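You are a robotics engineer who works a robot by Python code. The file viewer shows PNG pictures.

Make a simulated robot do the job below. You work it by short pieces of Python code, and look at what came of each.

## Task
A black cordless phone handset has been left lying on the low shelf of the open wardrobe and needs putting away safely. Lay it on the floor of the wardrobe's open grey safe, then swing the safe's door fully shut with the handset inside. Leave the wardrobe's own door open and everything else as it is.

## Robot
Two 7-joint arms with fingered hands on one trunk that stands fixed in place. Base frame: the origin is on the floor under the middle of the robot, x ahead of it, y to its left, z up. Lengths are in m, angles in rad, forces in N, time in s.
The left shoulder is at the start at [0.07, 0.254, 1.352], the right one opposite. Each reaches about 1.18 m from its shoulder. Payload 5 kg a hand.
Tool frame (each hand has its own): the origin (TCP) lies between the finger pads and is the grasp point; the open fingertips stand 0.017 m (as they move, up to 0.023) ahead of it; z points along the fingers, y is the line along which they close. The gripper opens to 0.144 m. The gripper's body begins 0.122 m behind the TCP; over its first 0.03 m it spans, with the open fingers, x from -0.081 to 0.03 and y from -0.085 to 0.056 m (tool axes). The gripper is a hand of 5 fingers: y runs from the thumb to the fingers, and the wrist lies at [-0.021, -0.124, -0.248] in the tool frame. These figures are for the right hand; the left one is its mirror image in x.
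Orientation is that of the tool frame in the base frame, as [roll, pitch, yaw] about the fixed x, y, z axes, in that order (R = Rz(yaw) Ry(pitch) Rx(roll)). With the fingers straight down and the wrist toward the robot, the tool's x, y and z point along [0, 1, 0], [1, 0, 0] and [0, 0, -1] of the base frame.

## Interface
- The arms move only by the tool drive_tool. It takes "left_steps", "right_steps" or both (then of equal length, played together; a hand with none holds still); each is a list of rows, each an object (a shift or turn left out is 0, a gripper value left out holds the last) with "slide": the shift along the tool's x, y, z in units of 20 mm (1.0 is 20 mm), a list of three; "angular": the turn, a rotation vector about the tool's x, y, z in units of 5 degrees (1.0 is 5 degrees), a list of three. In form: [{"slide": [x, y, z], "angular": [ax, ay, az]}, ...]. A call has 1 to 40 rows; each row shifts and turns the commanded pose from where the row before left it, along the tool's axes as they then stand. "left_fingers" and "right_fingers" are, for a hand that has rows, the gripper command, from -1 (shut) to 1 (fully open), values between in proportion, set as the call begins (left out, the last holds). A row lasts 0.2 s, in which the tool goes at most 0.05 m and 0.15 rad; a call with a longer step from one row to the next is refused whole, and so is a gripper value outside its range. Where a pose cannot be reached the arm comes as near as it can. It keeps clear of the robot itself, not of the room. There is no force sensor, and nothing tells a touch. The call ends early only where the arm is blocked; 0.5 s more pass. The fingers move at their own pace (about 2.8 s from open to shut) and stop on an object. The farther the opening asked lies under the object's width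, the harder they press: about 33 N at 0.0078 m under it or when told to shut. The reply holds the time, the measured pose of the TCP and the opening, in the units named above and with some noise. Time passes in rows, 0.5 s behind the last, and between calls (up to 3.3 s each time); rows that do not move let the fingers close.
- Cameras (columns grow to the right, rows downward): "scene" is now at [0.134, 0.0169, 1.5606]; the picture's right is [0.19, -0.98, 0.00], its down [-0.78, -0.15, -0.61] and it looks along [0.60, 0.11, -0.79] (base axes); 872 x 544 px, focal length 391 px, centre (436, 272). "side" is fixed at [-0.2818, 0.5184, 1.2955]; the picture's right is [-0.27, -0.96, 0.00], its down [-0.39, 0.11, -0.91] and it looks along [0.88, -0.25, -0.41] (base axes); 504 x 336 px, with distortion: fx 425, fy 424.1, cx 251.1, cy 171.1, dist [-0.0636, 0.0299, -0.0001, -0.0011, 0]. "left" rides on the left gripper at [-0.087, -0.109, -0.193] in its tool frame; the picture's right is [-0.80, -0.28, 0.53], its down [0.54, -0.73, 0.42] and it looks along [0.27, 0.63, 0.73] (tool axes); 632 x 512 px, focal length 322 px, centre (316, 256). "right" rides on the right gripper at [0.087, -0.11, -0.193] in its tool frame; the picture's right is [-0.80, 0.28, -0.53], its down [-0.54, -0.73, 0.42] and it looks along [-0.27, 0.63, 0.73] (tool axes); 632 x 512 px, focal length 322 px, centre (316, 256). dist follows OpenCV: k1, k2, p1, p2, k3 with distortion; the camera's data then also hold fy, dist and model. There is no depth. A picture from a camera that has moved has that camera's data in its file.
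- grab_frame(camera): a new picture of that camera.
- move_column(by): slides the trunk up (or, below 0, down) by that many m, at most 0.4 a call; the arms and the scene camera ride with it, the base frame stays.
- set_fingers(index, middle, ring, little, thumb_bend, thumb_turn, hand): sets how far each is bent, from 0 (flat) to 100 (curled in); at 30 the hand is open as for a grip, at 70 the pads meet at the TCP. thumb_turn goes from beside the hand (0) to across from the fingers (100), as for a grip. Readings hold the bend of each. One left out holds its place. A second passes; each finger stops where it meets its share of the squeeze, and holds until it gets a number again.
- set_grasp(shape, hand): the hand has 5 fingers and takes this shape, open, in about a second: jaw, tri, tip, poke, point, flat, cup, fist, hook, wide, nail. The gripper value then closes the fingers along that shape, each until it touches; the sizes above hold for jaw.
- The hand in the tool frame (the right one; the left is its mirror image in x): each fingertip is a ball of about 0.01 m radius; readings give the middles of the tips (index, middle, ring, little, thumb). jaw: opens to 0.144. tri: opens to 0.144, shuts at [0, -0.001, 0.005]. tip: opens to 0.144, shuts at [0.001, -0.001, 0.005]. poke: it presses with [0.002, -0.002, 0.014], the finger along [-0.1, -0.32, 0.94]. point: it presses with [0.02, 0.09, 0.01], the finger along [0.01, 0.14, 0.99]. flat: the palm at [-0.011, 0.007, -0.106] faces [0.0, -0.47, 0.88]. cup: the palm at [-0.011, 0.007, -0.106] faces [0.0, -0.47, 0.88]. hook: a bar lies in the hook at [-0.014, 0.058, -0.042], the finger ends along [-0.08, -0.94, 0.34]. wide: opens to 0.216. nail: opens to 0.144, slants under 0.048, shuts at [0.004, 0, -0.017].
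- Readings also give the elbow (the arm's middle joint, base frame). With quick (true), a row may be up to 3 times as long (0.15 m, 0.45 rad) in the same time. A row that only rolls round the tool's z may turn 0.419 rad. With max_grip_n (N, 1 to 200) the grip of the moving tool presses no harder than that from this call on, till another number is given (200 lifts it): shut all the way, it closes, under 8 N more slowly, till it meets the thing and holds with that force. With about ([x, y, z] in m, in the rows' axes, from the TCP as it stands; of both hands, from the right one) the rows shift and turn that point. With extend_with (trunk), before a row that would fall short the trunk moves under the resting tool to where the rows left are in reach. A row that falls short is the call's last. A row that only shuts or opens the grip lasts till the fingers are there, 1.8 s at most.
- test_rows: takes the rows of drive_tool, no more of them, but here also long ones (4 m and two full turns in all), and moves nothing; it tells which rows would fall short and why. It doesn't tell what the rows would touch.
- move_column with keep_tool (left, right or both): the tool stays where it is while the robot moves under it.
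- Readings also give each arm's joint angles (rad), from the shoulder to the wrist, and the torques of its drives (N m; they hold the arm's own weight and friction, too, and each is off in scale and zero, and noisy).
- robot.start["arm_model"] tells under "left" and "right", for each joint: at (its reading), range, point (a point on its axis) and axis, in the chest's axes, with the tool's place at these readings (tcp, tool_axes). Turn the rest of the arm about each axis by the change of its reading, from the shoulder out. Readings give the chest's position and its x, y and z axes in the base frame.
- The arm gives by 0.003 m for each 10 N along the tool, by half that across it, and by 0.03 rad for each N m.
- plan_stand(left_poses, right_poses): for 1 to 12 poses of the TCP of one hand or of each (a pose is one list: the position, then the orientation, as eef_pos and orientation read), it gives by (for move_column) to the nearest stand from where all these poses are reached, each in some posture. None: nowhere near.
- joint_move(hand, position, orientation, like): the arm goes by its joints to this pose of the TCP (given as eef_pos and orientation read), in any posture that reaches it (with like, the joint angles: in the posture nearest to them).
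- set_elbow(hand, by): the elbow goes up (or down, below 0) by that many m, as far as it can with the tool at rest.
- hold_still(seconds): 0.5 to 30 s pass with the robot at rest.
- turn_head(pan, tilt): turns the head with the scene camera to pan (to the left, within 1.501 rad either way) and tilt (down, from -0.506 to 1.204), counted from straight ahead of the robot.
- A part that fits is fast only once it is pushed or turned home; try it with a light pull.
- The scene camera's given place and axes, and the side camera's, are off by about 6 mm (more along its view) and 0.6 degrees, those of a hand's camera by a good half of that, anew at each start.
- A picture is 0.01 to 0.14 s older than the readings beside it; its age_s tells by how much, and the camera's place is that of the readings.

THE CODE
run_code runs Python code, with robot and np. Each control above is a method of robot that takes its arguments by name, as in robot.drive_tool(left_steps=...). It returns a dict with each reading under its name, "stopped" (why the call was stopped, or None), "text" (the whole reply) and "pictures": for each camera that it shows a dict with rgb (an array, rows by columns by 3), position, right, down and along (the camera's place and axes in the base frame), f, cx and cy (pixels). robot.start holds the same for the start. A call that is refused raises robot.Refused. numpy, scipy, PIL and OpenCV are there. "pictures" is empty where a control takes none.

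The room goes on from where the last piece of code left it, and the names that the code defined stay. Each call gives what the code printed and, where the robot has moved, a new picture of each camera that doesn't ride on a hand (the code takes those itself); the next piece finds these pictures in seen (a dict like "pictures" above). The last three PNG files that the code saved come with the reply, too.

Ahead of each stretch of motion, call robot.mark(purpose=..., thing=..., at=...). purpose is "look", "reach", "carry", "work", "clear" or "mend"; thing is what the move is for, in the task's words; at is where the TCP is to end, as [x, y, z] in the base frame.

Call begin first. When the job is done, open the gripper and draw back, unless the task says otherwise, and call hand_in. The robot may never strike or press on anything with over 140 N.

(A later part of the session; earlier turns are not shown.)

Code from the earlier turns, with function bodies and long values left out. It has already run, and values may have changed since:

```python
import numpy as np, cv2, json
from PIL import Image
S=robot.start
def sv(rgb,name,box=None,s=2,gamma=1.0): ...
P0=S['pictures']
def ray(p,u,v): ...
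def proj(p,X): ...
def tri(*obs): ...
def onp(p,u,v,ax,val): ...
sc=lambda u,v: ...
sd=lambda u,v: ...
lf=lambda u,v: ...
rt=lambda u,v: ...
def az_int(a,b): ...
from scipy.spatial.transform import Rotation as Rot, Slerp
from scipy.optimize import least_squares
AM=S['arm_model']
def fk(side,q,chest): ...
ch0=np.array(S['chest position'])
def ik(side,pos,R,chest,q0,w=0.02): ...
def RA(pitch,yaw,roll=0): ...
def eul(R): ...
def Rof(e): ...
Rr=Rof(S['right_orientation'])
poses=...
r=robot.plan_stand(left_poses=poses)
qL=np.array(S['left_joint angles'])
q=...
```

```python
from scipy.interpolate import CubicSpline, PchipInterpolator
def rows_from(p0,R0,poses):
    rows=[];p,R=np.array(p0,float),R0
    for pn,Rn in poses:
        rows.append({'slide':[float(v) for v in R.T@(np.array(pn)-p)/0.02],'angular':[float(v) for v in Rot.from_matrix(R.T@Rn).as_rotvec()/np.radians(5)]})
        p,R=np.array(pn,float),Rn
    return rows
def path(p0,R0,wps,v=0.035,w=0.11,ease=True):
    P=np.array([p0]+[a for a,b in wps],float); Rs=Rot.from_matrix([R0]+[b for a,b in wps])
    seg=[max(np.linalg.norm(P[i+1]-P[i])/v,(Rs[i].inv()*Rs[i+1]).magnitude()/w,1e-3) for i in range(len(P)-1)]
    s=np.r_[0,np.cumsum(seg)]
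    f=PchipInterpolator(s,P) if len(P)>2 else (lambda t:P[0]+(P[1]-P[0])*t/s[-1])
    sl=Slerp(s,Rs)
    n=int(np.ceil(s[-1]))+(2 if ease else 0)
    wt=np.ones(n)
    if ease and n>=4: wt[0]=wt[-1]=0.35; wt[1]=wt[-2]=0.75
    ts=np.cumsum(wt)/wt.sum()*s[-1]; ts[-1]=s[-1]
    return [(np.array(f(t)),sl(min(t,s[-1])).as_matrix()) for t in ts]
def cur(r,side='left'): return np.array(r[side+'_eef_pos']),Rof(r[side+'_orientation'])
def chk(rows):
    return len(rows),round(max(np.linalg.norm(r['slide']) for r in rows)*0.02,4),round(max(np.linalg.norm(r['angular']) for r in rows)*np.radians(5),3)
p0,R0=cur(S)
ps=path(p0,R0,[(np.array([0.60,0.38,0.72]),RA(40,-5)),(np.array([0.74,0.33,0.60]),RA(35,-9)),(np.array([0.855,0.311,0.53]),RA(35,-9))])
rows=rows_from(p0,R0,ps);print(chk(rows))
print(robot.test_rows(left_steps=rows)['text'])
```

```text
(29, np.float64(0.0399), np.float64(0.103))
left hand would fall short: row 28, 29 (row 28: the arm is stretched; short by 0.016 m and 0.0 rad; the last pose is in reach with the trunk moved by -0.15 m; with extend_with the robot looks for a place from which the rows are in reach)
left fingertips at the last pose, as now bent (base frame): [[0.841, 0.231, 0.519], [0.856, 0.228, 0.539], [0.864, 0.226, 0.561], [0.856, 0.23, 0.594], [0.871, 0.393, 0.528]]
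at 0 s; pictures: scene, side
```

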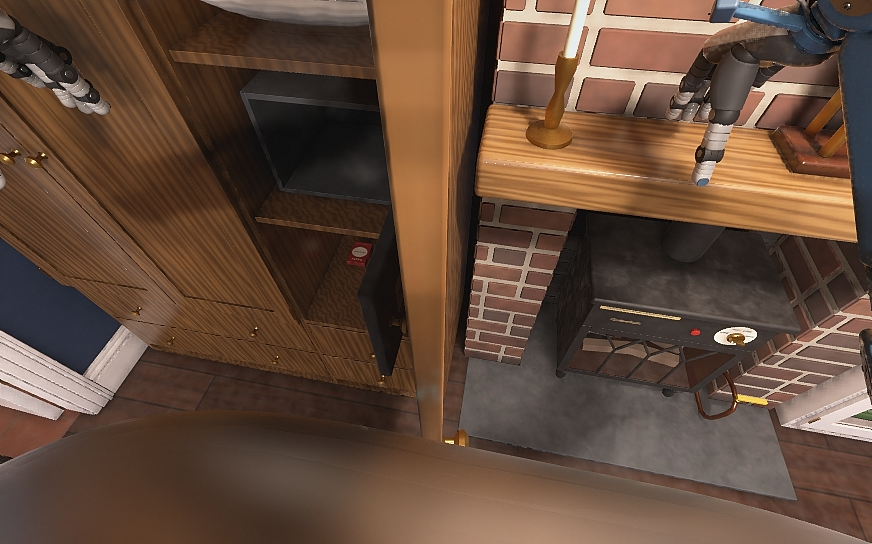

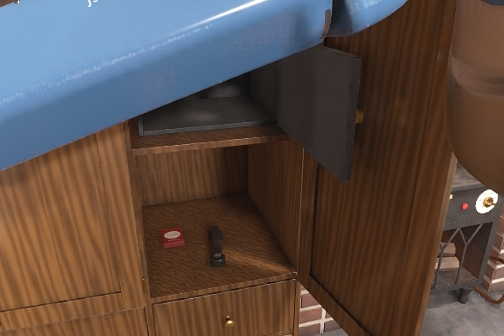

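```python
robot.mark(purpose='reach',thing='black cordless phone handset',at=[0.855,0.311,0.53])
r=robot.move_column(by=-0.2,keep_tool='right');print(r['text'])
L1=robot.grab_frame(camera='left')['pictures']['left']
sv(L1['rgb'],'a.png',None,2,0.75)
```

```text
clock: 3.5
left_eef_pos: [0.4679, 0.5828, 1.0806]
left_orientation: [-3.14, 0.002, 1.571]
left_width: 0.1432
left_shape: jaw
left_bend: [30.0, 30.0, 30.0, 30.0, 30.0, 97.0]
left_fingertips: [[-0.0091, 0.0807, 0.005], [0.0164, 0.0823, 0.006], [0.0385, 0.0835, 0.0001], [0.061, 0.0799, -0.0259], [0.0004, -0.0825, 0.0034]]
left_joint angles: [-0.105, 1.171, 0.913, 2.196, 1.4, -1.831, 0.304]
left_joint torques: [11.13, 33.17, 13.29, 0.8, -0.99, 1.87, 0.12]
left_elbow: [0.076, 0.6961, 0.9929]
right_eef_pos: [0.7066, -0.2522, 1.2197]
right_orientation: [-3.137, 0.003, 1.569]
right_width: 0.1439
right_shape: jaw
right_bend: [30.0, 30.0, 30.0, 30.0, 30.0, 97.0]
right_fingertips: [[0.0086, 0.081, 0.005], [-0.0162, 0.0818, 0.0061], [-0.0391, 0.0833, -0.0009], [-0.0614, 0.0802, -0.0265], [0.0, -0.0822, 0.0021]]
right_joint angles: [1.491, 0.703, -0.695, 1.857, 1.108, -2.014, 0.803]
right_joint torques: [36.01, 1.57, 21.23, 1.7, -1.34, 1.89, -0.05]
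right_elbow: [0.4398, -0.541, 1.1507]
trunk travel left (down, up): [-0.25, 0.69]
chest position: [0.0049, 0.001, 1.158]
chest axes: [[1.0, 0.0, -0.0043], [0.0, 1.0, -0.0014], [0.0043, 0.0014, 1.0]]
head pan, tilt: [0.187, 0.908]
at 4 s; pictures: scene, side, a.png
```

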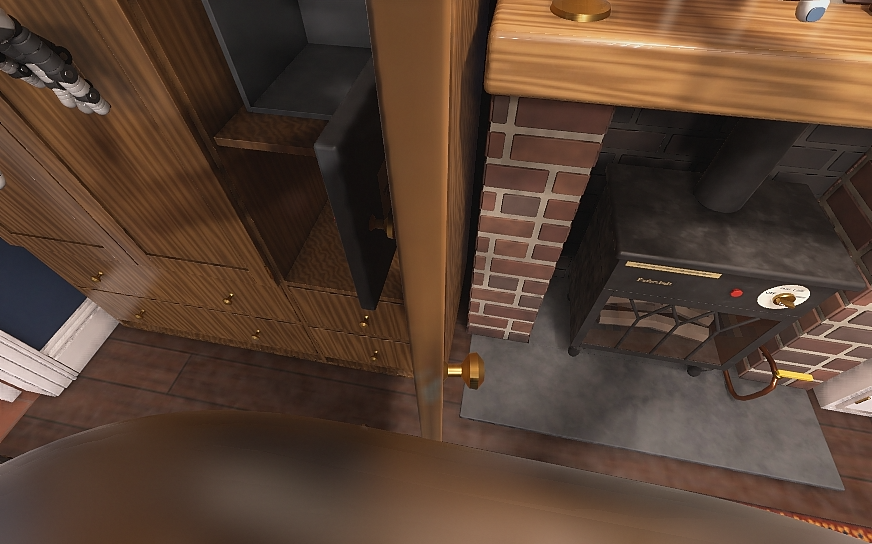

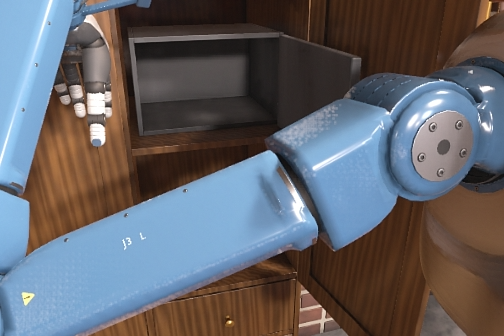

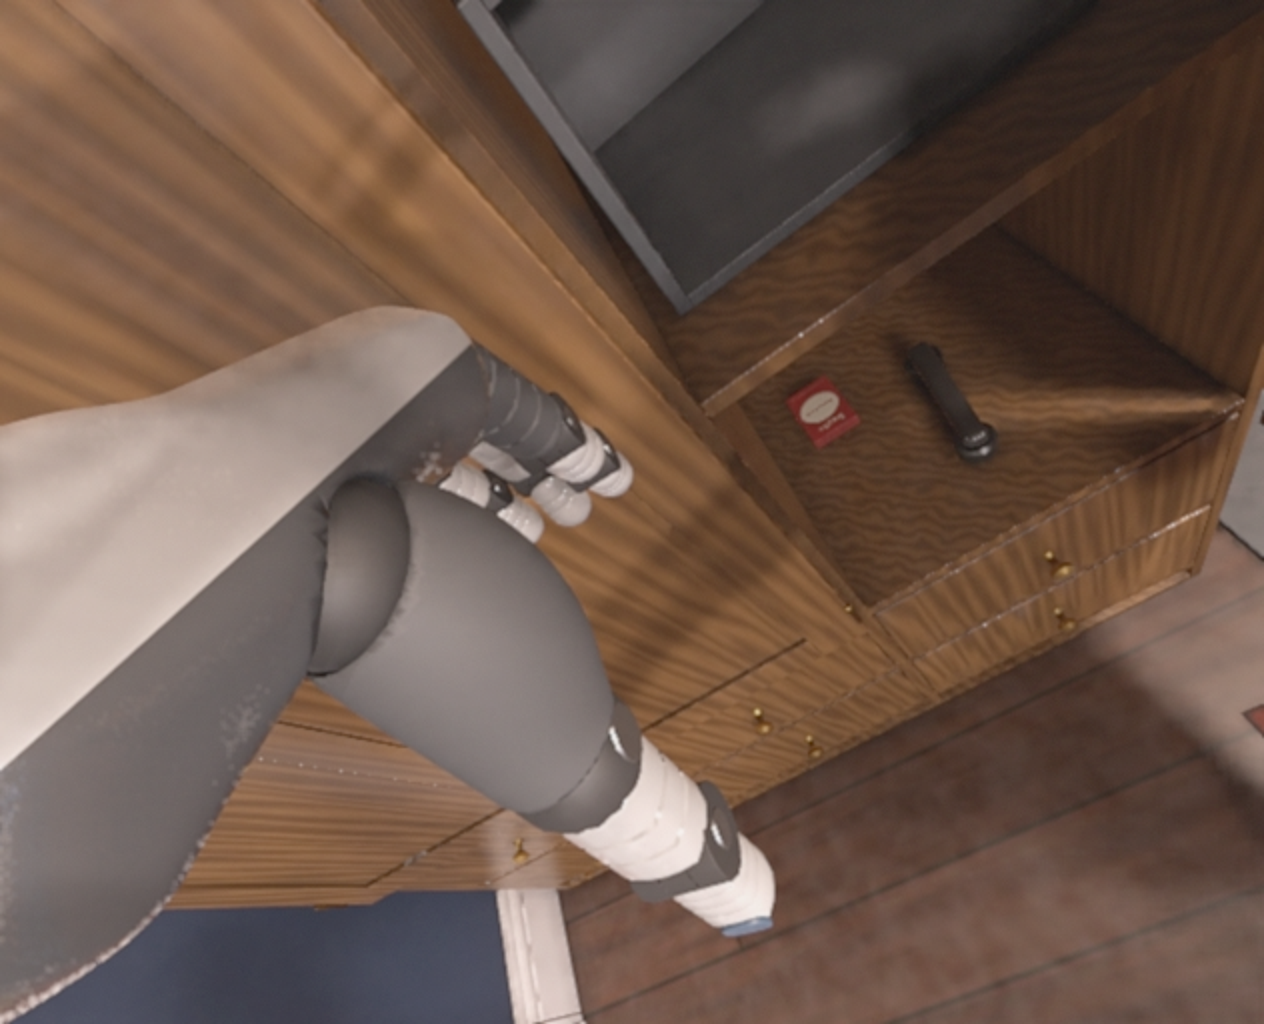

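```python
P1=dict(seen); r1=r
sv(P1['side']['rgb'],'a.png',(40,0,400,200),4,0.7)
sv(P1['scene']['rgb'],'b.png',(190,0,500,400),3,0.6)
sv(L1['rgb'],'c.png',(430,150,530,250),10,0.6)
```

```text
at 4 s; pictures: a.png, b.png, c.png
```

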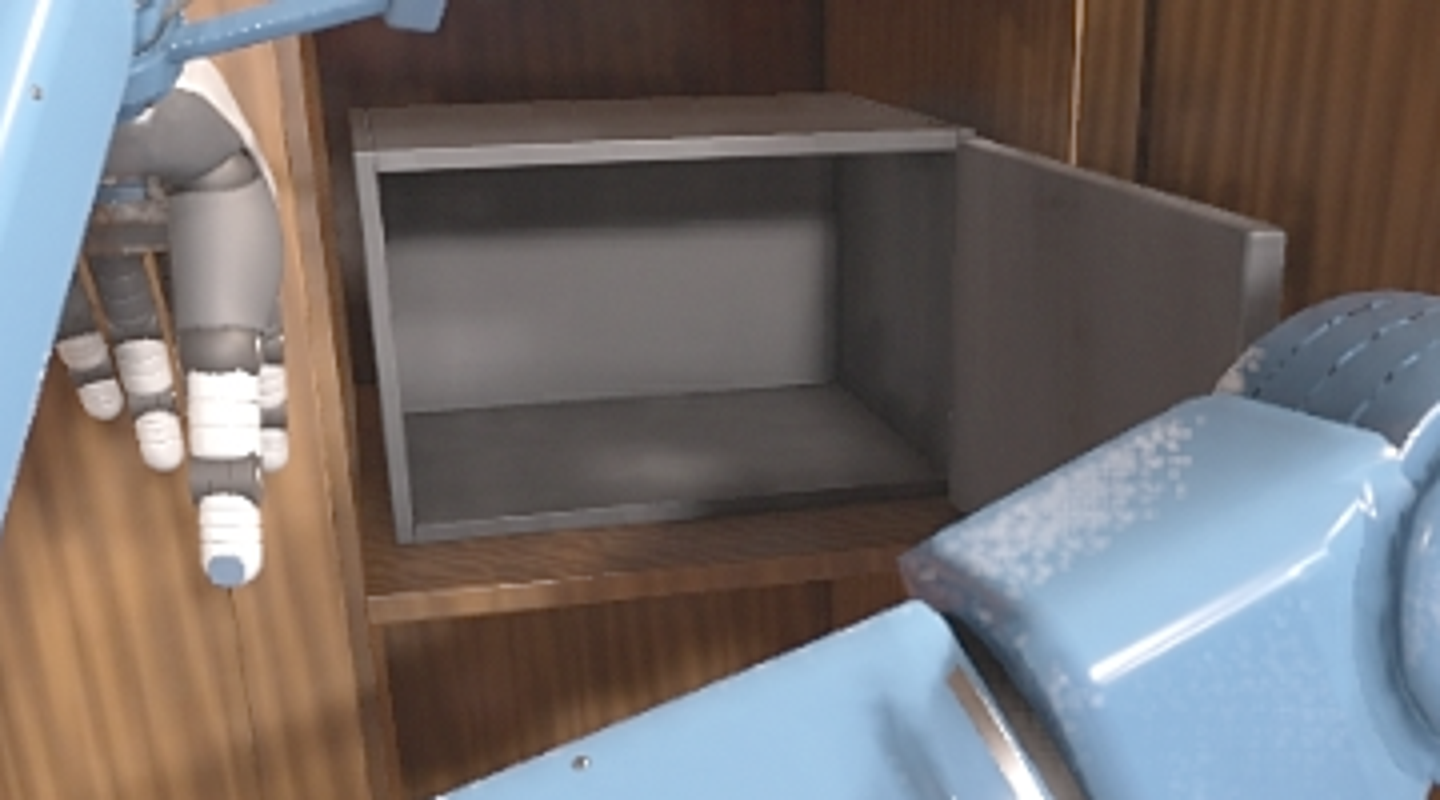

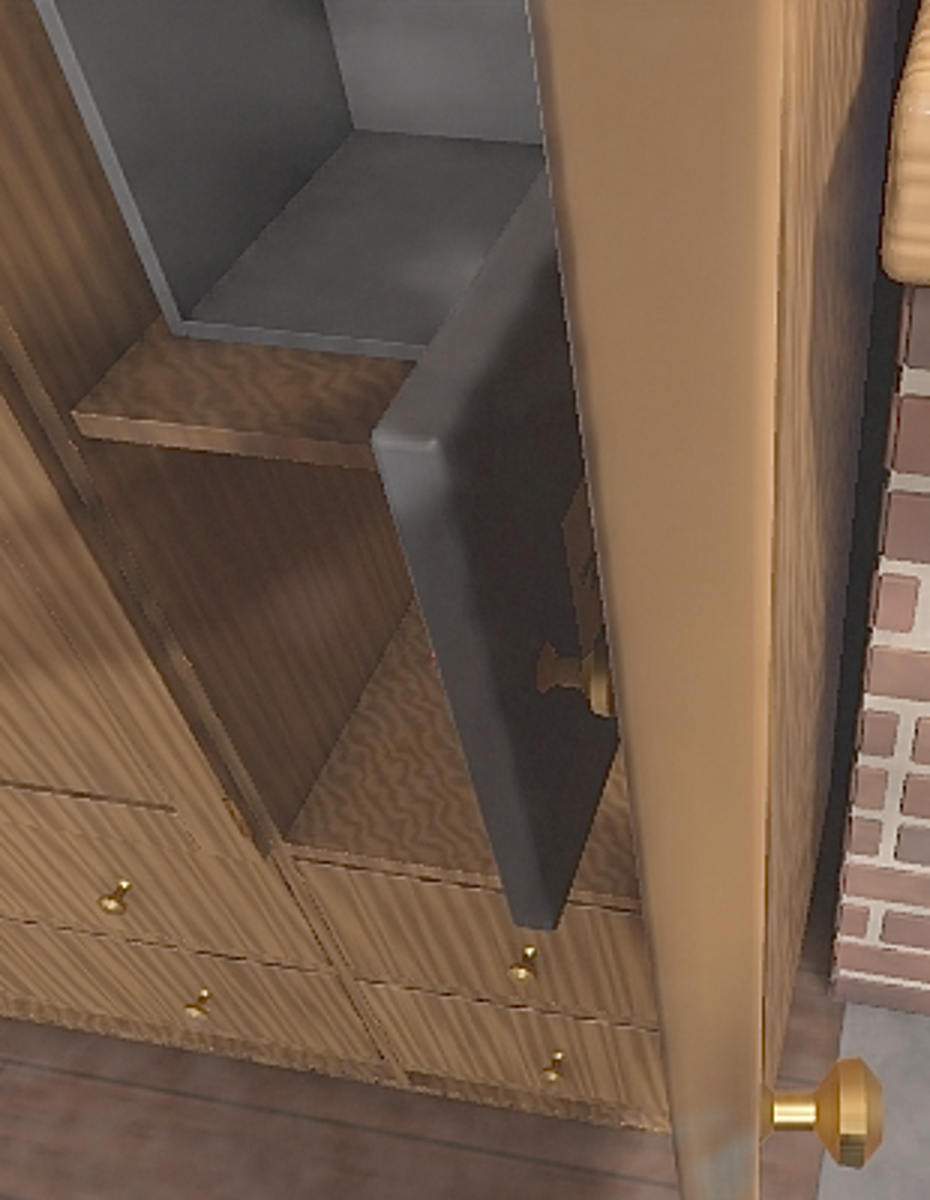

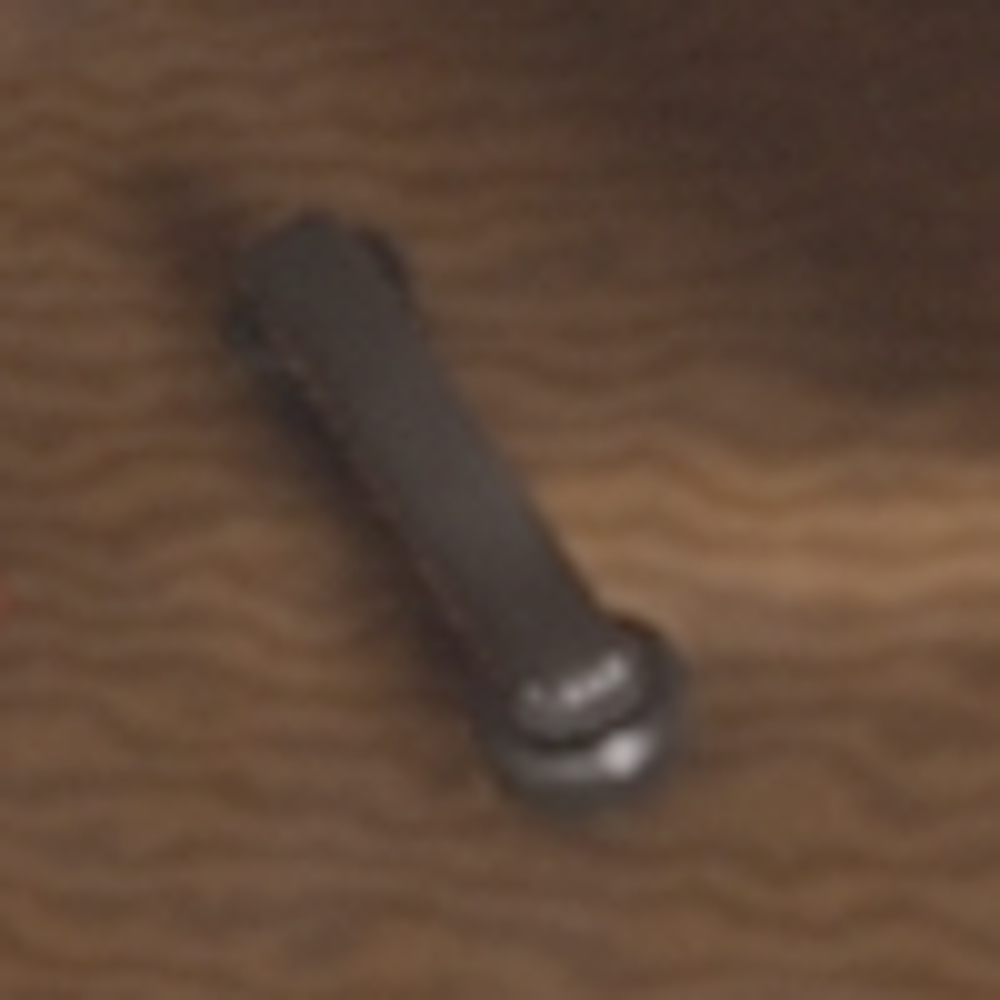

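```python
sd1=lambda u,v:(P1['side'],40+u/4,v/4)
sc1=lambda u,v:(P1['scene'],190+u/3,v/3)
l1=lambda u,v:(L1,u/2,v/2)
print('safe bl',tri(sc(393,574),lf(778,443),sd1(399,543),sc1(173,334),l1(681,316)))
print('safe bl in',tri(sc(402,565),lf(783,431),sd1(413,526),sc1(188,322),l1(689,296)))
print('safe tl',tri(sc(271,277),lf(657,280),sd1(355,152),l1(459,6)))
print('safe tl in',tri(sc(293,297),lf(679,281),sd1(378,173),l1(492,10)))
print('back left floor',tri(sc1(353,129),sc(527,370)))
for n,uv in [('tr out',(975,129)),('tr in',(957,149)),('br in',(948,482))]: print(n,onp(*sd1(*uv),0,0.78))
print('door top in',tri(sc(624,880),sd1(1245,232),sc1(373,432)))
print('door top out',tri(sc(662,888),sd1(1285,232),sc1(441,441)))
print('door bot in',tri(sc(697,1125),sd(965,646),sc1(519,927)))
print('door bot out',tri(sc(722,1127),sd(997,646),sc1(555,929)))
print('door hinge top in',onp(*sd1(958,143),2,1.18), onp(*sc1(545,172),2,1.18))
print('knob base',tri(sc(725,968),sc1(548,670)))
print('low fl',tri(sc(467,958),sd(203,1113),lf(908,653),l1(873,603),sc1(285,843)))
print('low fr',tri(sd(785,1010),lf(1217,487),l1(1243,400)))
print('hl handle',tri((P0['side'],190+445/16,215+640/16),(L1,430+58,150+68.5),(P0['left'],400+497/5,170+425/5)))
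for n,uv in [('near',(585,725)),('far',(318,315))]: print(n,onp(L1,430+uv[0]/10,150+uv[1]/10,2,0.51))

BOX={'lowshelf':([0.68,0.10,0.0],[1.25,0.54,0.497]),'leftwall':([0.657,0.536,0],[1.25,1.6,2.0]),'rightwall':([0.68,0.08,0],[1.25,0.104,2]),
'midshelf':([0.685,0.1,0.918],[1.25,0.54,0.937]),'upshelf':([0.684,0.1,1.279],[1.25,0.54,1.297]),
'safefloor':([0.779,0.125,0.937],[1.12,0.517,0.947]),'safetop':([0.779,0.125,1.174],[1.12,0.517,1.185]),'safeL':([0.779,0.504,0.937],[1.12,0.517,1.185]),'safeR':([0.779,0.125,0.937],[1.12,0.142,1.185]),'safeB':([1.06,0.125,0.937],[1.12,0.517,1.185]),
'safedoor':([0.373,0.135,0.94],[0.78,0.156,1.182]),'wdoor1':([0.215,0.025,0.45],[0.45,0.07,2]),'wdoor2':([0.45,0.05,0.45],[0.68,0.096,2]),'card':([0.915,0.405,0.497],[1.015,0.482,0.517])}
def bd(X,b):
    l,h=np.array(b[0]),np.array(b[1]); d=np.maximum(l-X,X-h)
    return np.linalg.norm(np.maximum(d,0),axis=-1)+np.minimum(d.max(-1),0)
def seg(a,b,r,n=8): return [(np.array(a)+(np.array(b)-np.array(a))*t,r) for t in np.linspace(0,1,n)]
def handpts(tips):
    H=[]
    for t,kn in zip(tips[:4],[(-0.012,0.068,-0.08),(0.016,0.07,-0.08),(0.04,0.066,-0.083),(0.065,0.058,-0.09)]):
        H+=[(p,r,'finger') for p,r in seg(t,kn,0.012,5)]
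        H+=[(p,r,'palm') for p,r in seg(np.array(kn)+[0,0,-0.01],(kn[0]*0.7+0.005,-0.045,-0.16),0.022,6)]
    H+=[(p,r,'thumb') for p,r in seg(tips[4],(-0.005,-0.07,-0.07),0.012,4)+seg((-0.005,-0.07,-0.07),(-0.01,-0.04,-0.125),0.022,4)]
    H+=[(p,r,'neck') for p,r in seg((0.021,-0.06,-0.165),(0.021,-0.124,-0.248),0.042,4)]
    H+=[(np.array([-0.09,-0.116,-0.202]),0.033,'cam')]
    return H
def clear(p,R,q,chest,tips,boxes=None,extra=[]):
    boxes=boxes or BOX
    pts=fk('left',q,chest)[2]
    A=[(p+R@a,r,n) for a,r,n in handpts(tips)+extra]+[(a,r,'upper') for a,r in seg(pts[1],pts[3],0.06)]+[(a,r,'fore') for a,r in seg(pts[3],pts[5],0.05,12)]
    X=np.array([a[0] for a in A]);rr=np.array([a[1] for a in A]);out=[]
    for k,b in boxes.items():
        d=bd(X,b)-rr;i=d.argmin();out.append((round(float(d[i]),3),k,A[i][2]))
    return sorted(out)[:3],pts
def sim(ps,q,chest,tips,boxes=None,every=2,extra=[]):
    for i,(p,R) in enumerate(ps):
        q,e1,e2=ik('left',p,R,chest,q)
        if i%every==0 or i==len(ps)-1:
            c,pts=clear(p,R,q,chest,tips,boxes,extra); print(i,p,q.round(2),round(e1,3),'elb',pts[3].round(2),c)
    return q
p0,R0=cur(r1); ch=np.array(r1['chest position'])
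ps=path(p0,R0,[(np.array([0.56,0.40,0.76]),RA(48,14)),(np.array([0.70,0.335,0.615]),RA(35,-9)),(np.array([0.855,0.311,0.53]),RA(35,-9))])
sim(ps,np.array(r1['left_joint angles']),ch,r1['left_fingertips'])
```

```text
safe bl (array([0.778, 0.516, 0.942]), [np.float64(0.0016), np.float64(0.0009), np.float64(0.0071), np.float64(0.0038), np.float64(0.0046)])
safe bl in (array([0.78 , 0.504, 0.951]), [np.float64(0.002), np.float64(0.0012), np.float64(0.0057), np.float64(0.0022), np.float64(0.0043)])
safe tl (array([0.778, 0.515, 1.184]), [np.float64(0.0019), np.float64(0.0025), np.float64(0.007), np.float64(0.0056)])
safe tl in (array([0.776, 0.503, 1.173]), [np.float64(0.0023), np.float64(0.0021), np.float64(0.0077), np.float64(0.0061)])
back left floor (array([1.019, 0.483, 0.978]), [np.float64(0.0017), np.float64(0.0017)])
tr out [0.78  0.129 1.178]
tr in [0.78  0.141 1.166]
br in [0.78  0.142 0.944]
door top in (array([0.375, 0.157, 1.181]), [np.float64(0.0007), np.float64(0.0029), np.float64(0.0029)])
door top out (array([0.374, 0.139, 1.181]), [np.float64(0.0014), np.float64(0.0038), np.float64(0.0027)])
door bot in (array([0.374, 0.153, 0.946]), [np.float64(0.001), np.float64(0.0011), np.float64(0.0019)])
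door bot out (array([0.375, 0.138, 0.946]), [np.float64(0.001), np.float64(0.0037), np.float64(0.0028)])
door hinge top in [0.694 0.171 1.18 ] [0.533 0.159 1.18 ]
knob base (array([0.402, 0.133, 1.075]), [np.float64(0.0008), np.float64(0.0008)])
low fl (array([0.68 , 0.536, 0.501]), [np.float64(0.0008), np.float64(0.0052), np.float64(0.0036), np.float64(0.0062), np.float64(0.0042)])
low fr (array([0.684, 0.103, 0.489]), [np.float64(0.0024), np.float64(0.0027), np.float64(0.0008)])
hl handle (array([0.789, 0.323, 0.525]), [np.float64(0.0034), np.float64(0.0032), np.float64(0.0029)])
near [0.791 0.327 0.51 ]
far [0.94  0.305 0.51 ]
0 [0.468 0.578 1.073] [-0.11  1.16  0.9   2.2   1.39 -1.81  0.27] 0.0 elb [0.07 0.69 0.99] [(0.092, 'leftwall', 'finger'), (0.168, 'upshelf', 'palm'), (0.174, 'wdoor1', 'upper')]
2 [0.471 0.552 1.032] [-0.15  1.06  0.88  2.3   1.34 -1.73  0.11] 0.0 elb [0.06 0.68 0.95] [(0.085, 'leftwall', 'finger'), (0.15, 'midshelf', 'finger'), (0.174, 'wdoor1', 'upper')]
4 [0.478 0.523 0.986] [-0.2   0.96  0.83  2.38  1.28 -1.63 -0.09] 0.0 elb [0.04 0.65 0.91] [(0.077, 'leftwall', 'finger'), (0.122, 'midshelf', 'finger'), (0.174, 'wdoor1', 'upper')]
6 [0.489 0.496 0.94 ] [-0.26  0.87  0.76  2.43  1.23 -1.51 -0.32] 0.0 elb [0.02 0.63 0.87] [(0.076, 'leftwall', 'finger'), (0.099, 'midshelf', 'finger'), (0.174, 'wdoor1', 'upper')]
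8 [0.504 0.47  0.893] [-0.31  0.8   0.67  2.44  1.17 -1.38 -0.56] 0.0 elb [0.   0.6  0.85] [(0.087, 'midshelf', 'finger'), (0.099, 'leftwall', 'finger'), (0.174, 'wdoor1', 'upper')]
10 [0.522 0.445 0.847] [-0.35  0.76  0.56  2.41  1.14 -1.24 -0.81] 0.0 elb [-0.02  0.59  0.84] [(0.078, 'midshelf', 'finger'), (0.133, 'leftwall', 'finger'), (0.174, 'safefloor', 'finger')]
12 [0.541 0.42  0.8  ] [-0.37  0.75  0.44  2.36  1.14 -1.12 -1.08] 0.0 elb [-0.02  0.58  0.83] [(0.088, 'midshelf', 'finger'), (0.139, 'leftwall', 'thumb'), (0.172, 'safedoor', 'palm')]
14 [0.563 0.397 0.753] [-0.36  0.75  0.3   2.28  1.16 -1.01 -1.35] 0.0 elb [-0.02  0.58  0.83] [(0.112, 'leftwall', 'thumb'), (0.114, 'midshelf', 'palm'), (0.17, 'safedoor', 'palm')]
16 [0.599 0.373 0.704] [-0.29  0.72  0.17  2.13  1.25 -0.92 -1.62] 0.0 elb [0.   0.57 0.81] [(0.09, 'leftwall', 'thumb'), (0.124, 'midshelf', 'palm'), (0.174, 'wdoor1', 'upper')]
18 [0.649 0.351 0.656] [-0.16  0.67  0.04  1.94  1.37 -0.9  -1.93] 0.0 elb [0.05 0.54 0.79] [(0.091, 'leftwall', 'thumb'), (0.141, 'lowshelf', 'finger'), (0.144, 'midshelf', 'palm')]
20 [0.703 0.334 0.613] [-0.01  0.6  -0.04  1.71  1.49 -0.95 -2.24] 0.0 elb [0.1  0.51 0.77] [(0.083, 'leftwall', 'fore'), (0.094, 'lowshelf', 'finger'), (0.132, 'rightwall', 'finger')]
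22 [0.758 0.323 0.577] [ 0.13  0.53 -0.11  1.51  1.48 -0.95 -2.33] 0.0 elb [0.16 0.48 0.76] [(0.041, 'leftwall', 'fore'), (0.058, 'lowshelf', 'finger'), (0.121, 'rightwall', 'finger')]
24 [0.819 0.314 0.545] [ 0.28  0.45 -0.15  1.28  1.49 -0.96 -2.44] 0.0 elb [0.22 0.45 0.76] [(0.02, 'leftwall', 'fore'), (0.026, 'lowshelf', 'finger'), (0.073, 'card', 'thumb')]
26 [0.855 0.311 0.53 ] [ 0.38  0.41 -0.17  1.12  1.5  -0.96 -2.52] 0.0 elb [0.26 0.43 0.77] [(0.011, 'lowshelf', 'finger'), (0.022, 'leftwall', 'fore'), (0.035, 'card', 'thumb')]
at 4 s; pictures: none, as the robot has not moved
```

```python
ps=path(p0,R0,[(np.array([0.56,0.40,0.77]),RA(48,14)),(np.array([0.745,0.328,0.60]),RA(35,-7))],v=0.04,w=0.12)
rows=rows_from(p0,R0,ps);print(chk(rows))
t=robot.test_rows(left_steps=rows)['text'];print(t)
if 'fall short' not in t or 'no row' in t:
    r=robot.drive_tool(left_steps=rows,left_fingers=0.3);print(r['text'])
    L2=robot.grab_frame(camera='left')['pictures']['left']
    sv(L2['rgb'],'a.png',None,2,0.7)
```

```text
(21, np.float64(0.0441), np.float64(0.118))
every row is in reach
left fingertips at the last pose, as now bent (base frame): [[0.734, 0.249, 0.588], [0.749, 0.246, 0.608], [0.757, 0.244, 0.63], [0.748, 0.248, 0.663], [0.757, 0.411, 0.597]]
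clock: 8.6
left_eef_pos: [0.7459, 0.3279, 0.5979]
left_orientation: [-3.133, -0.962, -0.126]
left_width: 0.0939
left_shape: jaw
left_bend: [44.0, 44.0, 44.0, 44.0, 44.0, 99.0]
left_fingertips: [[-0.0084, 0.0552, 0.0047], [0.0144, 0.0575, 0.006], [0.0392, 0.0582, -0.0003], [0.0602, 0.0601, -0.0172], [-0.0005, -0.0584, 0.004]]
left_joint angles: [0.075, 0.585, -0.115, 1.623, 1.47, -0.883, -2.225]
left_joint torques: [23.43, 17.95, 12.46, 14.97, 1.9, 1.0, 0.32]
left_elbow: [0.1338, 0.5063, 0.7638]
right_eef_pos: [0.7066, -0.2535, 1.2193]
right_orientation: [-3.139, 0.003, 1.569]
right_width: 0.1439
right_shape: jaw
right_bend: [30.0, 30.0, 30.0, 30.0, 30.0, 97.0]
right_fingertips: [[0.0086, 0.081, 0.005], [-0.0162, 0.0818, 0.0061], [-0.0391, 0.0833, -0.0009], [-0.0614, 0.0802, -0.0265], [0.0, -0.0822, 0.0021]]
right_joint angles: [1.492, 0.703, -0.695, 1.857, 1.108, -2.016, 0.805]
right_joint torques: [35.99, 0.11, 21.62, 1.77, -1.25, 1.79, -0.21]
right_elbow: [0.4398, -0.541, 1.1507]
left joints allow a turn about the tool's z of: [3.84, -2.793]
trunk travel left (down, up): [-0.25, 0.69]
chest position: [0.0065, 0.0015, 1.1561]
chest axes: [[1.0, -0.0001, -0.005], [0.0001, 1.0, -0.0002], [0.005, 0.0002, 1.0]]
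head pan, tilt: [0.187, 0.908]
at 9 s; pictures: scene, side, a.png
```

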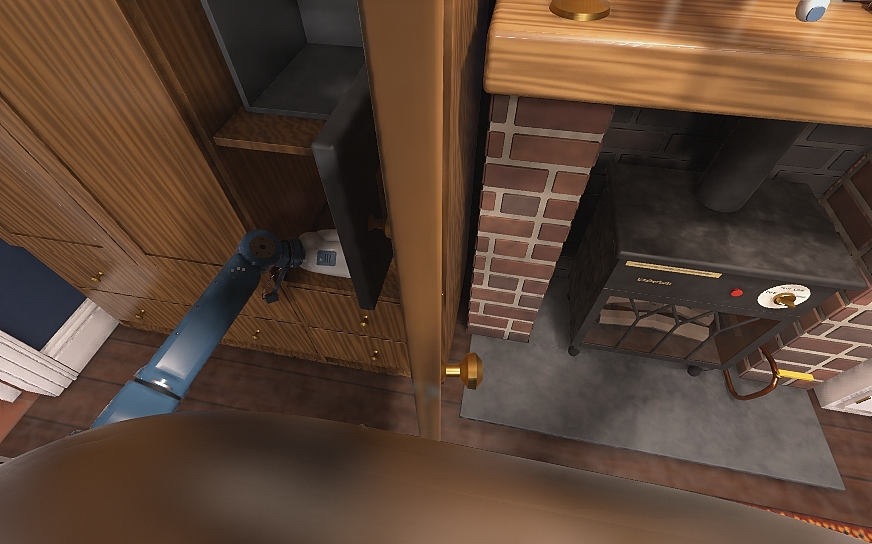

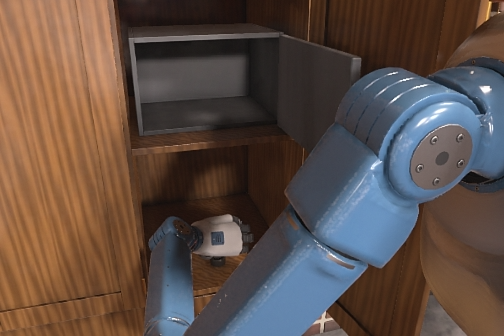

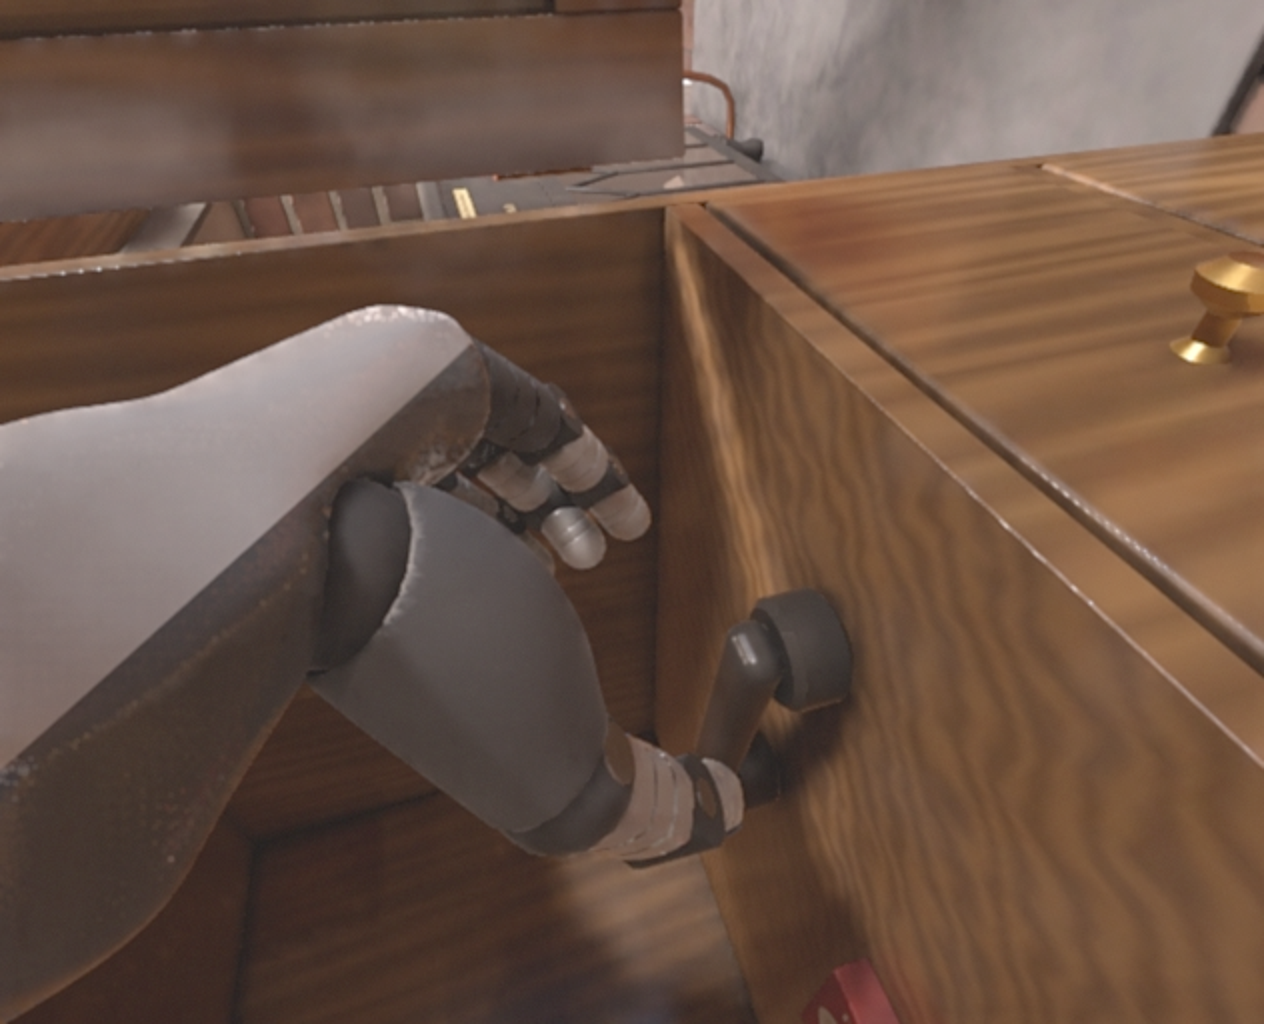

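```python
r2=r;P2=dict(seen)
l2=lambda u,v:(L2,u/2,v/2)
print('low fr',tri(lf(1217,487),l1(1243,400),l2(677,207)),tri(sd(785,1010),lf(1217,487),l1(1243,400),l2(677,207)))
print('knob base',tri(l1(1050,557),lf(1058,607),l2(1200,349)))
print('edge',[onp(*l2(*uv),0,0.682) for uv in [(677,207),(850,376),(1005,523),(1260,762)]])
print('hl',tri((L1,430+58,150+68.5),(P0['left'],400+497/5,170+425/5),l2(743,650)))
im=np.rot90((255*(L2['rgb'][280:420,330:440]/255.)**0.6).astype(np.uint8),-1)
sv(L2['rgb'],'a.png',(330,280,440,420),8,0.6)
sv(P2['side']['rgb'],'b.png',(120,180,300,336),6,0.7)
sv(P2['scene']['rgb'],'c.png',(180,190,400,340),6,0.6)
```

```text
low fr (array([0.672, 0.115, 0.514]), [np.float64(0.0037), np.float64(0.0029), np.float64(0.0065)]) (array([0.673, 0.11 , 0.507]), [np.float64(0.0066), np.float64(0.0059), np.float64(0.0052), np.float64(0.0064)])
knob base (array([0.664, 0.329, 0.404]), [np.float64(0.0021), np.float64(0.003), np.float64(0.0051)])
edge [array([0.682, 0.064, 0.494]), array([0.682, 0.275, 0.498]), array([0.682, 0.361, 0.499]), array([0.682, 0.437, 0.498])]
hl (array([0.771, 0.329, 0.556]), [np.float64(0.0034), np.float64(0.0016), np.float64(0.005)])
at 9 s; pictures: a.png, b.png, c.png
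```

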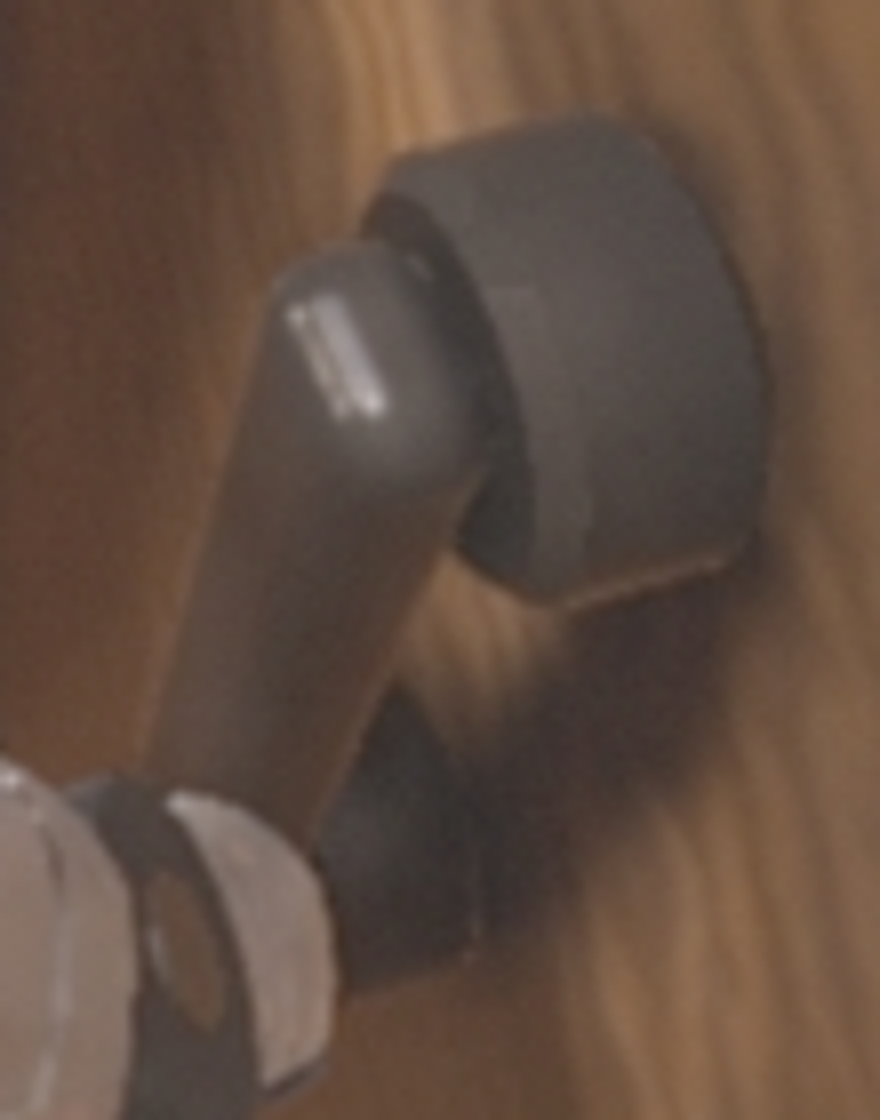

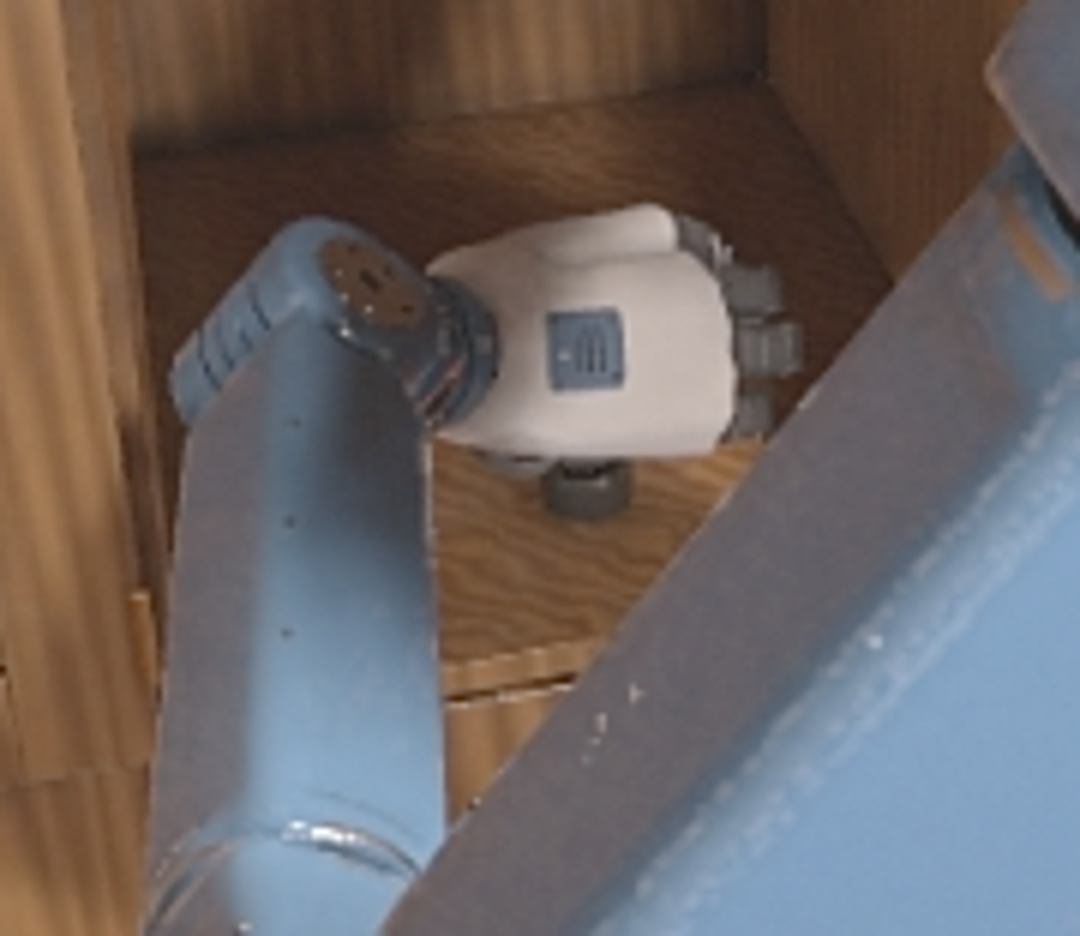

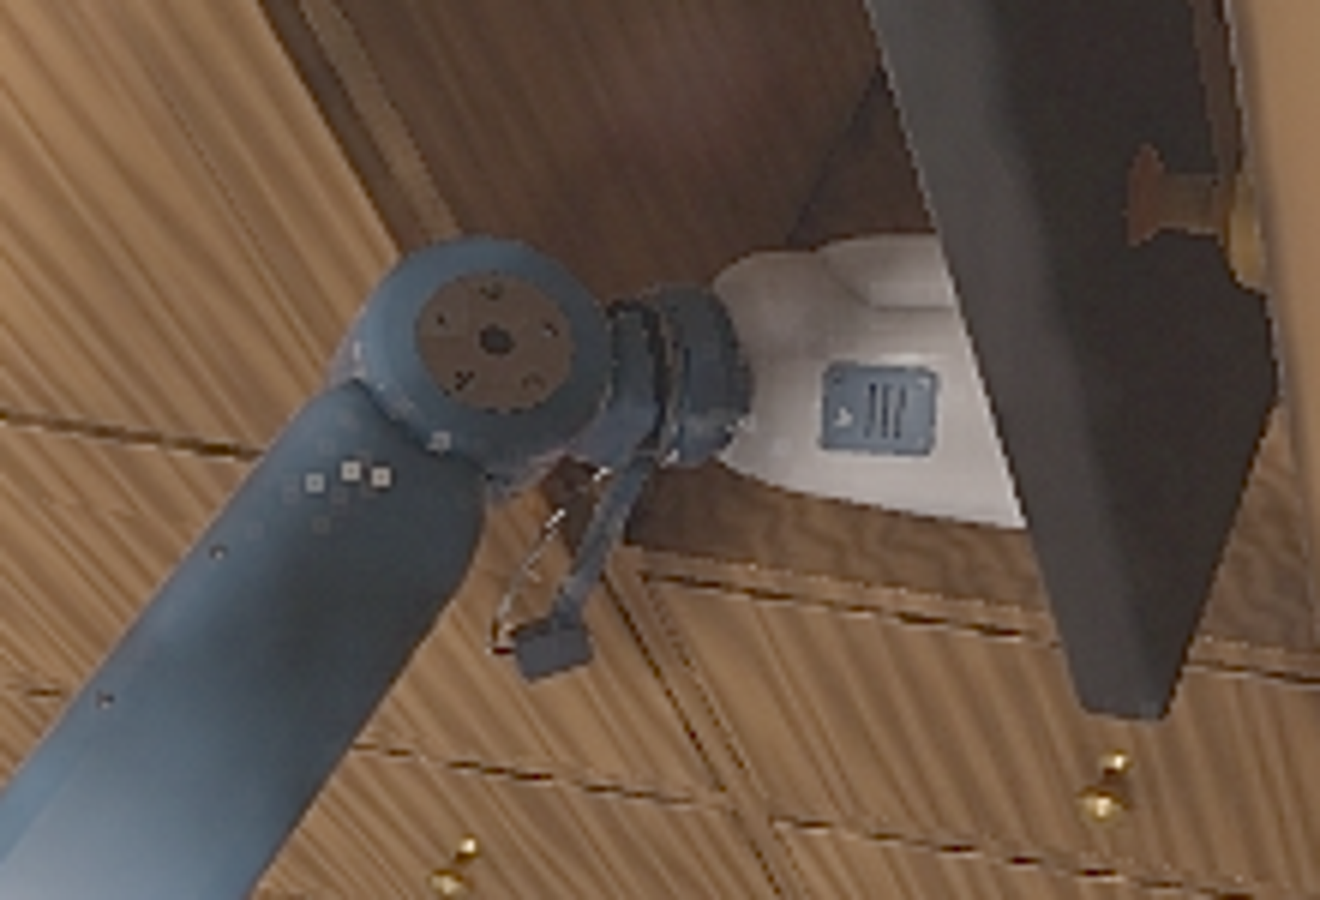

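```python
def adj(p,d):
    # d: rotvec(3), shift(3) in camera axes
    C=np.array([p['right'],p['down'],p['along']]).T
    U,_,Vt=np.linalg.svd(C);C=U@Vt
    C2=C@Rot.from_rotvec(d[:3]).as_matrix()
    q={k:v for k,v in p.items()}; q['position']=np.array(p['position'])+C@d[3:6]; q['right'],q['down'],q['along']=C2.T
    return q
names=['yaw','xf','yl','yr','zlow','xs','zmid','zup','zupb','xsf','ysl','ysr','zst','th']
x0=dict(yaw=0,xf=0.681,yl=0.536,yr=0.103,zlow=0.497,xs=0.686,zmid=0.937,zup=1.296,zupb=1.28,xsf=0.779,ysl=0.516,ysr=0.129,zst=1.184,th=0.011)
def W(g,x,y,z):
    c,s=np.cos(g['yaw']),np.sin(g['yaw']);dx,dy=x-0.68,y-0.32
    return np.array([0.68+c*dx-s*dy,0.32+s*dx+c*dy,z])
ST={'lowfl':lambda g:W(g,g['xf'],g['yl'],g['zlow']),'lowfr':lambda g:W(g,g['xf'],g['yr'],g['zlow']),
'midfl':lambda g:W(g,g['xs'],g['yl'],g['zmid']),'upfl':lambda g:W(g,g['xs'],g['yl'],g['zup']),'upflb':lambda g:W(g,g['xs'],g['yl'],g['zupb']),
'sbl':lambda g:W(g,g['xsf'],g['ysl'],g['zmid']),'sbli':lambda g:W(g,g['xsf'],g['ysl']-g['th'],g['zmid']+g['th']),
'stl':lambda g:W(g,g['xsf'],g['ysl'],g['zst']),'stli':lambda g:W(g,g['xsf'],g['ysl']-g['th'],g['zst']-g['th']),
'str':lambda g:W(g,g['xsf'],g['ysr'],g['zst']),'stri':lambda g:W(g,g['xsf'],g['ysr']+g['th'],g['zst']-g['th']),'sbri':lambda g:W(g,g['xsf'],g['ysr']+g['th'],g['zmid']+g['th'])}
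OB={'lowfl':[sc(467,958),sd(203,1113),lf(908,653),l1(873,603),sc1(285,843)],'lowfr':[sd(785,1010),lf(1217,487),l1(1243,400),l2(677,207)],
'midfl':[sc(317,652),sd(127,518),lf(803,521),l1(703,404),sc1(73,412)],'upfl':[sc(60,150),lf(574,247)],'upflb':[sc(75,184),lf(592,267)],
'sbl':[sc(393,574),lf(778,443),sd1(399,543),sc1(173,334),l1(681,316)],'sbli':[sc(402,565),lf(783,431),sd1(413,526),sc1(188,322),l1(689,296)],
'stl':[sc(271,277),lf(657,280),sd1(355,152),l1(459,6)],'stli':[sc(293,297),lf(679,281),sd1(378,173),l1(492,10)],
'str':[sd1(975,129)],'stri':[sd1(957,149)],'sbri':[sd1(948,482),lf(1152,190)],
'knob':[sd(518,1210),lf(1066,616),l1(1060,568),sc1(522,969),l2(1240,282)],'knobb':[l1(1050,557),lf(1058,607),l2(1200,349),sc1(530,953)],
'knob2':[lf(1070,657),l1(1066,621),sc1(552,1072),sc(694,1146)],
'card':[sc(629,755),sd(289,858),l1(820,407)],
'dti':[sc(624,880),sd1(1245,232),sc1(373,432)],'dto':[sc(662,888),sd1(1285,232),sc1(441,441)],'dbi':[sc(697,1125),sd(965,646),sc1(519,927)],'dbo':[sc(722,1127),sd(997,646),sc1(555,929)]}
def camname(p): return 'side' if 'dist' in p else ('scene' if p['f']>380 else 'left')
def bundle(OB):
    pics=[];free=[k for k in OB if k not in ST]
    for k in OB:
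        for p,u,v in OB[k]:
            if not any(p is a for a in pics): pics.append(p)
    X0=np.r_[[x0[n] for n in names],np.zeros(18),np.zeros(6*len(pics)),np.concatenate([tri(*OB[k])[0] for k in free])]
    def unpack(X):
        g=dict(zip(names,X));i=len(names);cd=dict(zip(['scene','side','left'],X[i:i+18].reshape(3,6)));i+=18
        pd=X[i:i+6*len(pics)].reshape(-1,6);i+=6*len(pics)
        pt={k:f(g) for k,f in ST.items()};pt.update(dict(zip(free,X[i:].reshape(-1,3))))
        return g,cd,pd,pt
    def res(X):
        g,cd,pd,pt=unpack(X);R=[]
        cams=[adj(p,cd[camname(p)]+d) for p,d in zip(pics,pd)]
        for k in OB:
            for p,u,v in OB[k]:
                c=cams[[p is a for a in pics].index(True)];R+=list((proj(c,pt[k])-[u,v])/0.6)
        for n,f in (('scene',1),('side',1),('left',0.55)): R+=list(cd[n]/(f*np.array([.006,.006,.006,.004,.004,.007])))
        for p,d in zip(pics,pd): R+=list(d/(np.array([.002]*3+[.001]*3)*(0.1 if camname(p)=='side' else 1)))
        return np.array(R)
    s=least_squares(res,X0,loss='soft_l1',x_scale=0.005)
    g,cd,pd,pt=unpack(s.x);print('rms',np.sqrt(np.mean(s.fun**2)),'max',np.abs(s.fun).max())
    return g,cd,pt,(lambda p:adj(p,cd[camname(p)]+(pd[[p is a for a in pics].index(True)] if any(p is a for a in pics) else 0)))
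g,cd,pt,fix=bundle(OB)
print({k:round(float(v),4) for k,v in g.items()});print(cd);print({k:v for k,v in pt.items() if k not in ST})
# fingertip check
for rr,LL in ((r2,L2),(r1,L1)):
    p,R=cur(rr);T=np.array(rr['left_fingertips'])@R.T+p
    print(proj(LL,T)*2,proj(fix(LL),T)*2)
```

```text
rms 0.756285939676967 max 3.1933384730387124
{'yaw': -0.0051, 'xf': 0.6709, 'yl': 0.5356, 'yr': 0.1132, 'zlow': 0.5094, 'xs': 0.6771, 'zmid': 0.9452, 'zup': 1.2971, 'zupb': 1.2813, 'xsf': 0.7682, 'ysl': 0.5156, 'ysr': 0.1361, 'zst': 1.1861, 'th': 0.0116}
{'scene': array([-0.002, -0.003,  0.002, -0.001,  0.001, -0.   ]), 'side': array([ 0.004, -0.002,  0.002, -0.   , -0.002, -0.003]), 'left': array([-0.002,  0.004, -0.   ,  0.001,  0.003,  0.001])}
{'knob': array([0.643, 0.325, 0.395]), 'knobb': array([0.666, 0.325, 0.393]), 'knob2': array([0.647, 0.326, 0.169]), 'card': array([0.951, 0.446, 0.53 ]), 'dti': array([0.37 , 0.158, 1.184]), 'dto': array([0.37 , 0.14 , 1.184]), 'dbi': array([0.369, 0.155, 0.952]), 'dbo': array([0.37 , 0.14 , 0.951])}
[[628.138 527.655]
 [586.226 553.098]
 [533.042 576.186]
 [469.451 584.031]
 [708.42  811.634]] [[623.252 519.607]
 [581.248 545.36 ]
 [527.853 568.609]
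 [463.877 576.384]
 [702.936 802.434]]
[[610.743 486.129]
 [566.933 515.69 ]
 [521.477 534.473]
 [444.683 544.46 ]
 [731.98  902.847]] [[604.467 476.763]
 [560.537 506.634]
 [514.87  525.532]
 [437.415 535.164]
 [724.141 891.113]]
at 9 s; pictures: none, as the robot has not moved
```

```python
def tipsW(rr,side='left'):
    p,R=cur(rr,side);return np.array(rr[side+'_fingertips'])@R.T+p
def crop_ov(p,box,s,pts=[],circ=[],gamma=0.65,lines=[]):
    im=(255*(p['rgb']/255.)**gamma).astype(np.uint8)
    im=np.array(Image.fromarray(im).crop(box).resize((int((box[2]-box[0])*s),int((box[3]-box[1])*s)),Image.BICUBIC))
    f=lambda X:((proj(p,X)-box[:2])*s)
    for X in pts: cv2.circle(im,tuple(int(round(a)) for a in f(X)),2,(0,255,0),-1)
    for X,rad in circ:
        d=(X-p['position'])@p['along'];cv2.circle(im,tuple(int(round(a)) for a in f(X)),int(rad*p['f']/d*s),(0,255,0),1)
    for Ln in lines: cv2.polylines(im,[np.round(f(np.array(Ln))).astype(np.int32)],False,(0,255,255),1)
    return im
def grid(ims,name):
    h=max(i.shape[0] for i in ims);Image.fromarray(np.hstack([np.pad(i,((0,h-i.shape[0]),(0,6),(0,0))) for i in ims])).save(name)
grid([crop_ov(fix(P1['side']),(50,75,120,155),8,circ=[(X,0.01) for X in tipsW(r1)]),crop_ov(fix(P0['scene']),(50,60,130,140),8,circ=[(X,0.01) for X in tipsW(S)])],'a.png')
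grid([crop_ov(fix(P0['scene']),(655,85,735,195),7,circ=[(X,0.01) for X in tipsW(S,'right')]),crop_ov(fix(L2),(255,225,345,300),8,circ=[(X,0.01) for X in tipsW(r2)])],'b.png')
grid([crop_ov(fix(L1),(240,205,330,285),8,circ=[(X,0.01) for X in tipsW(r1)]),crop_ov(fix(L1),(320,400,400,480),8,circ=[(X,0.01) for X in tipsW(r1)])],'c.png')
```

```text
at 9 s; pictures: a.png, b.png, c.png
```

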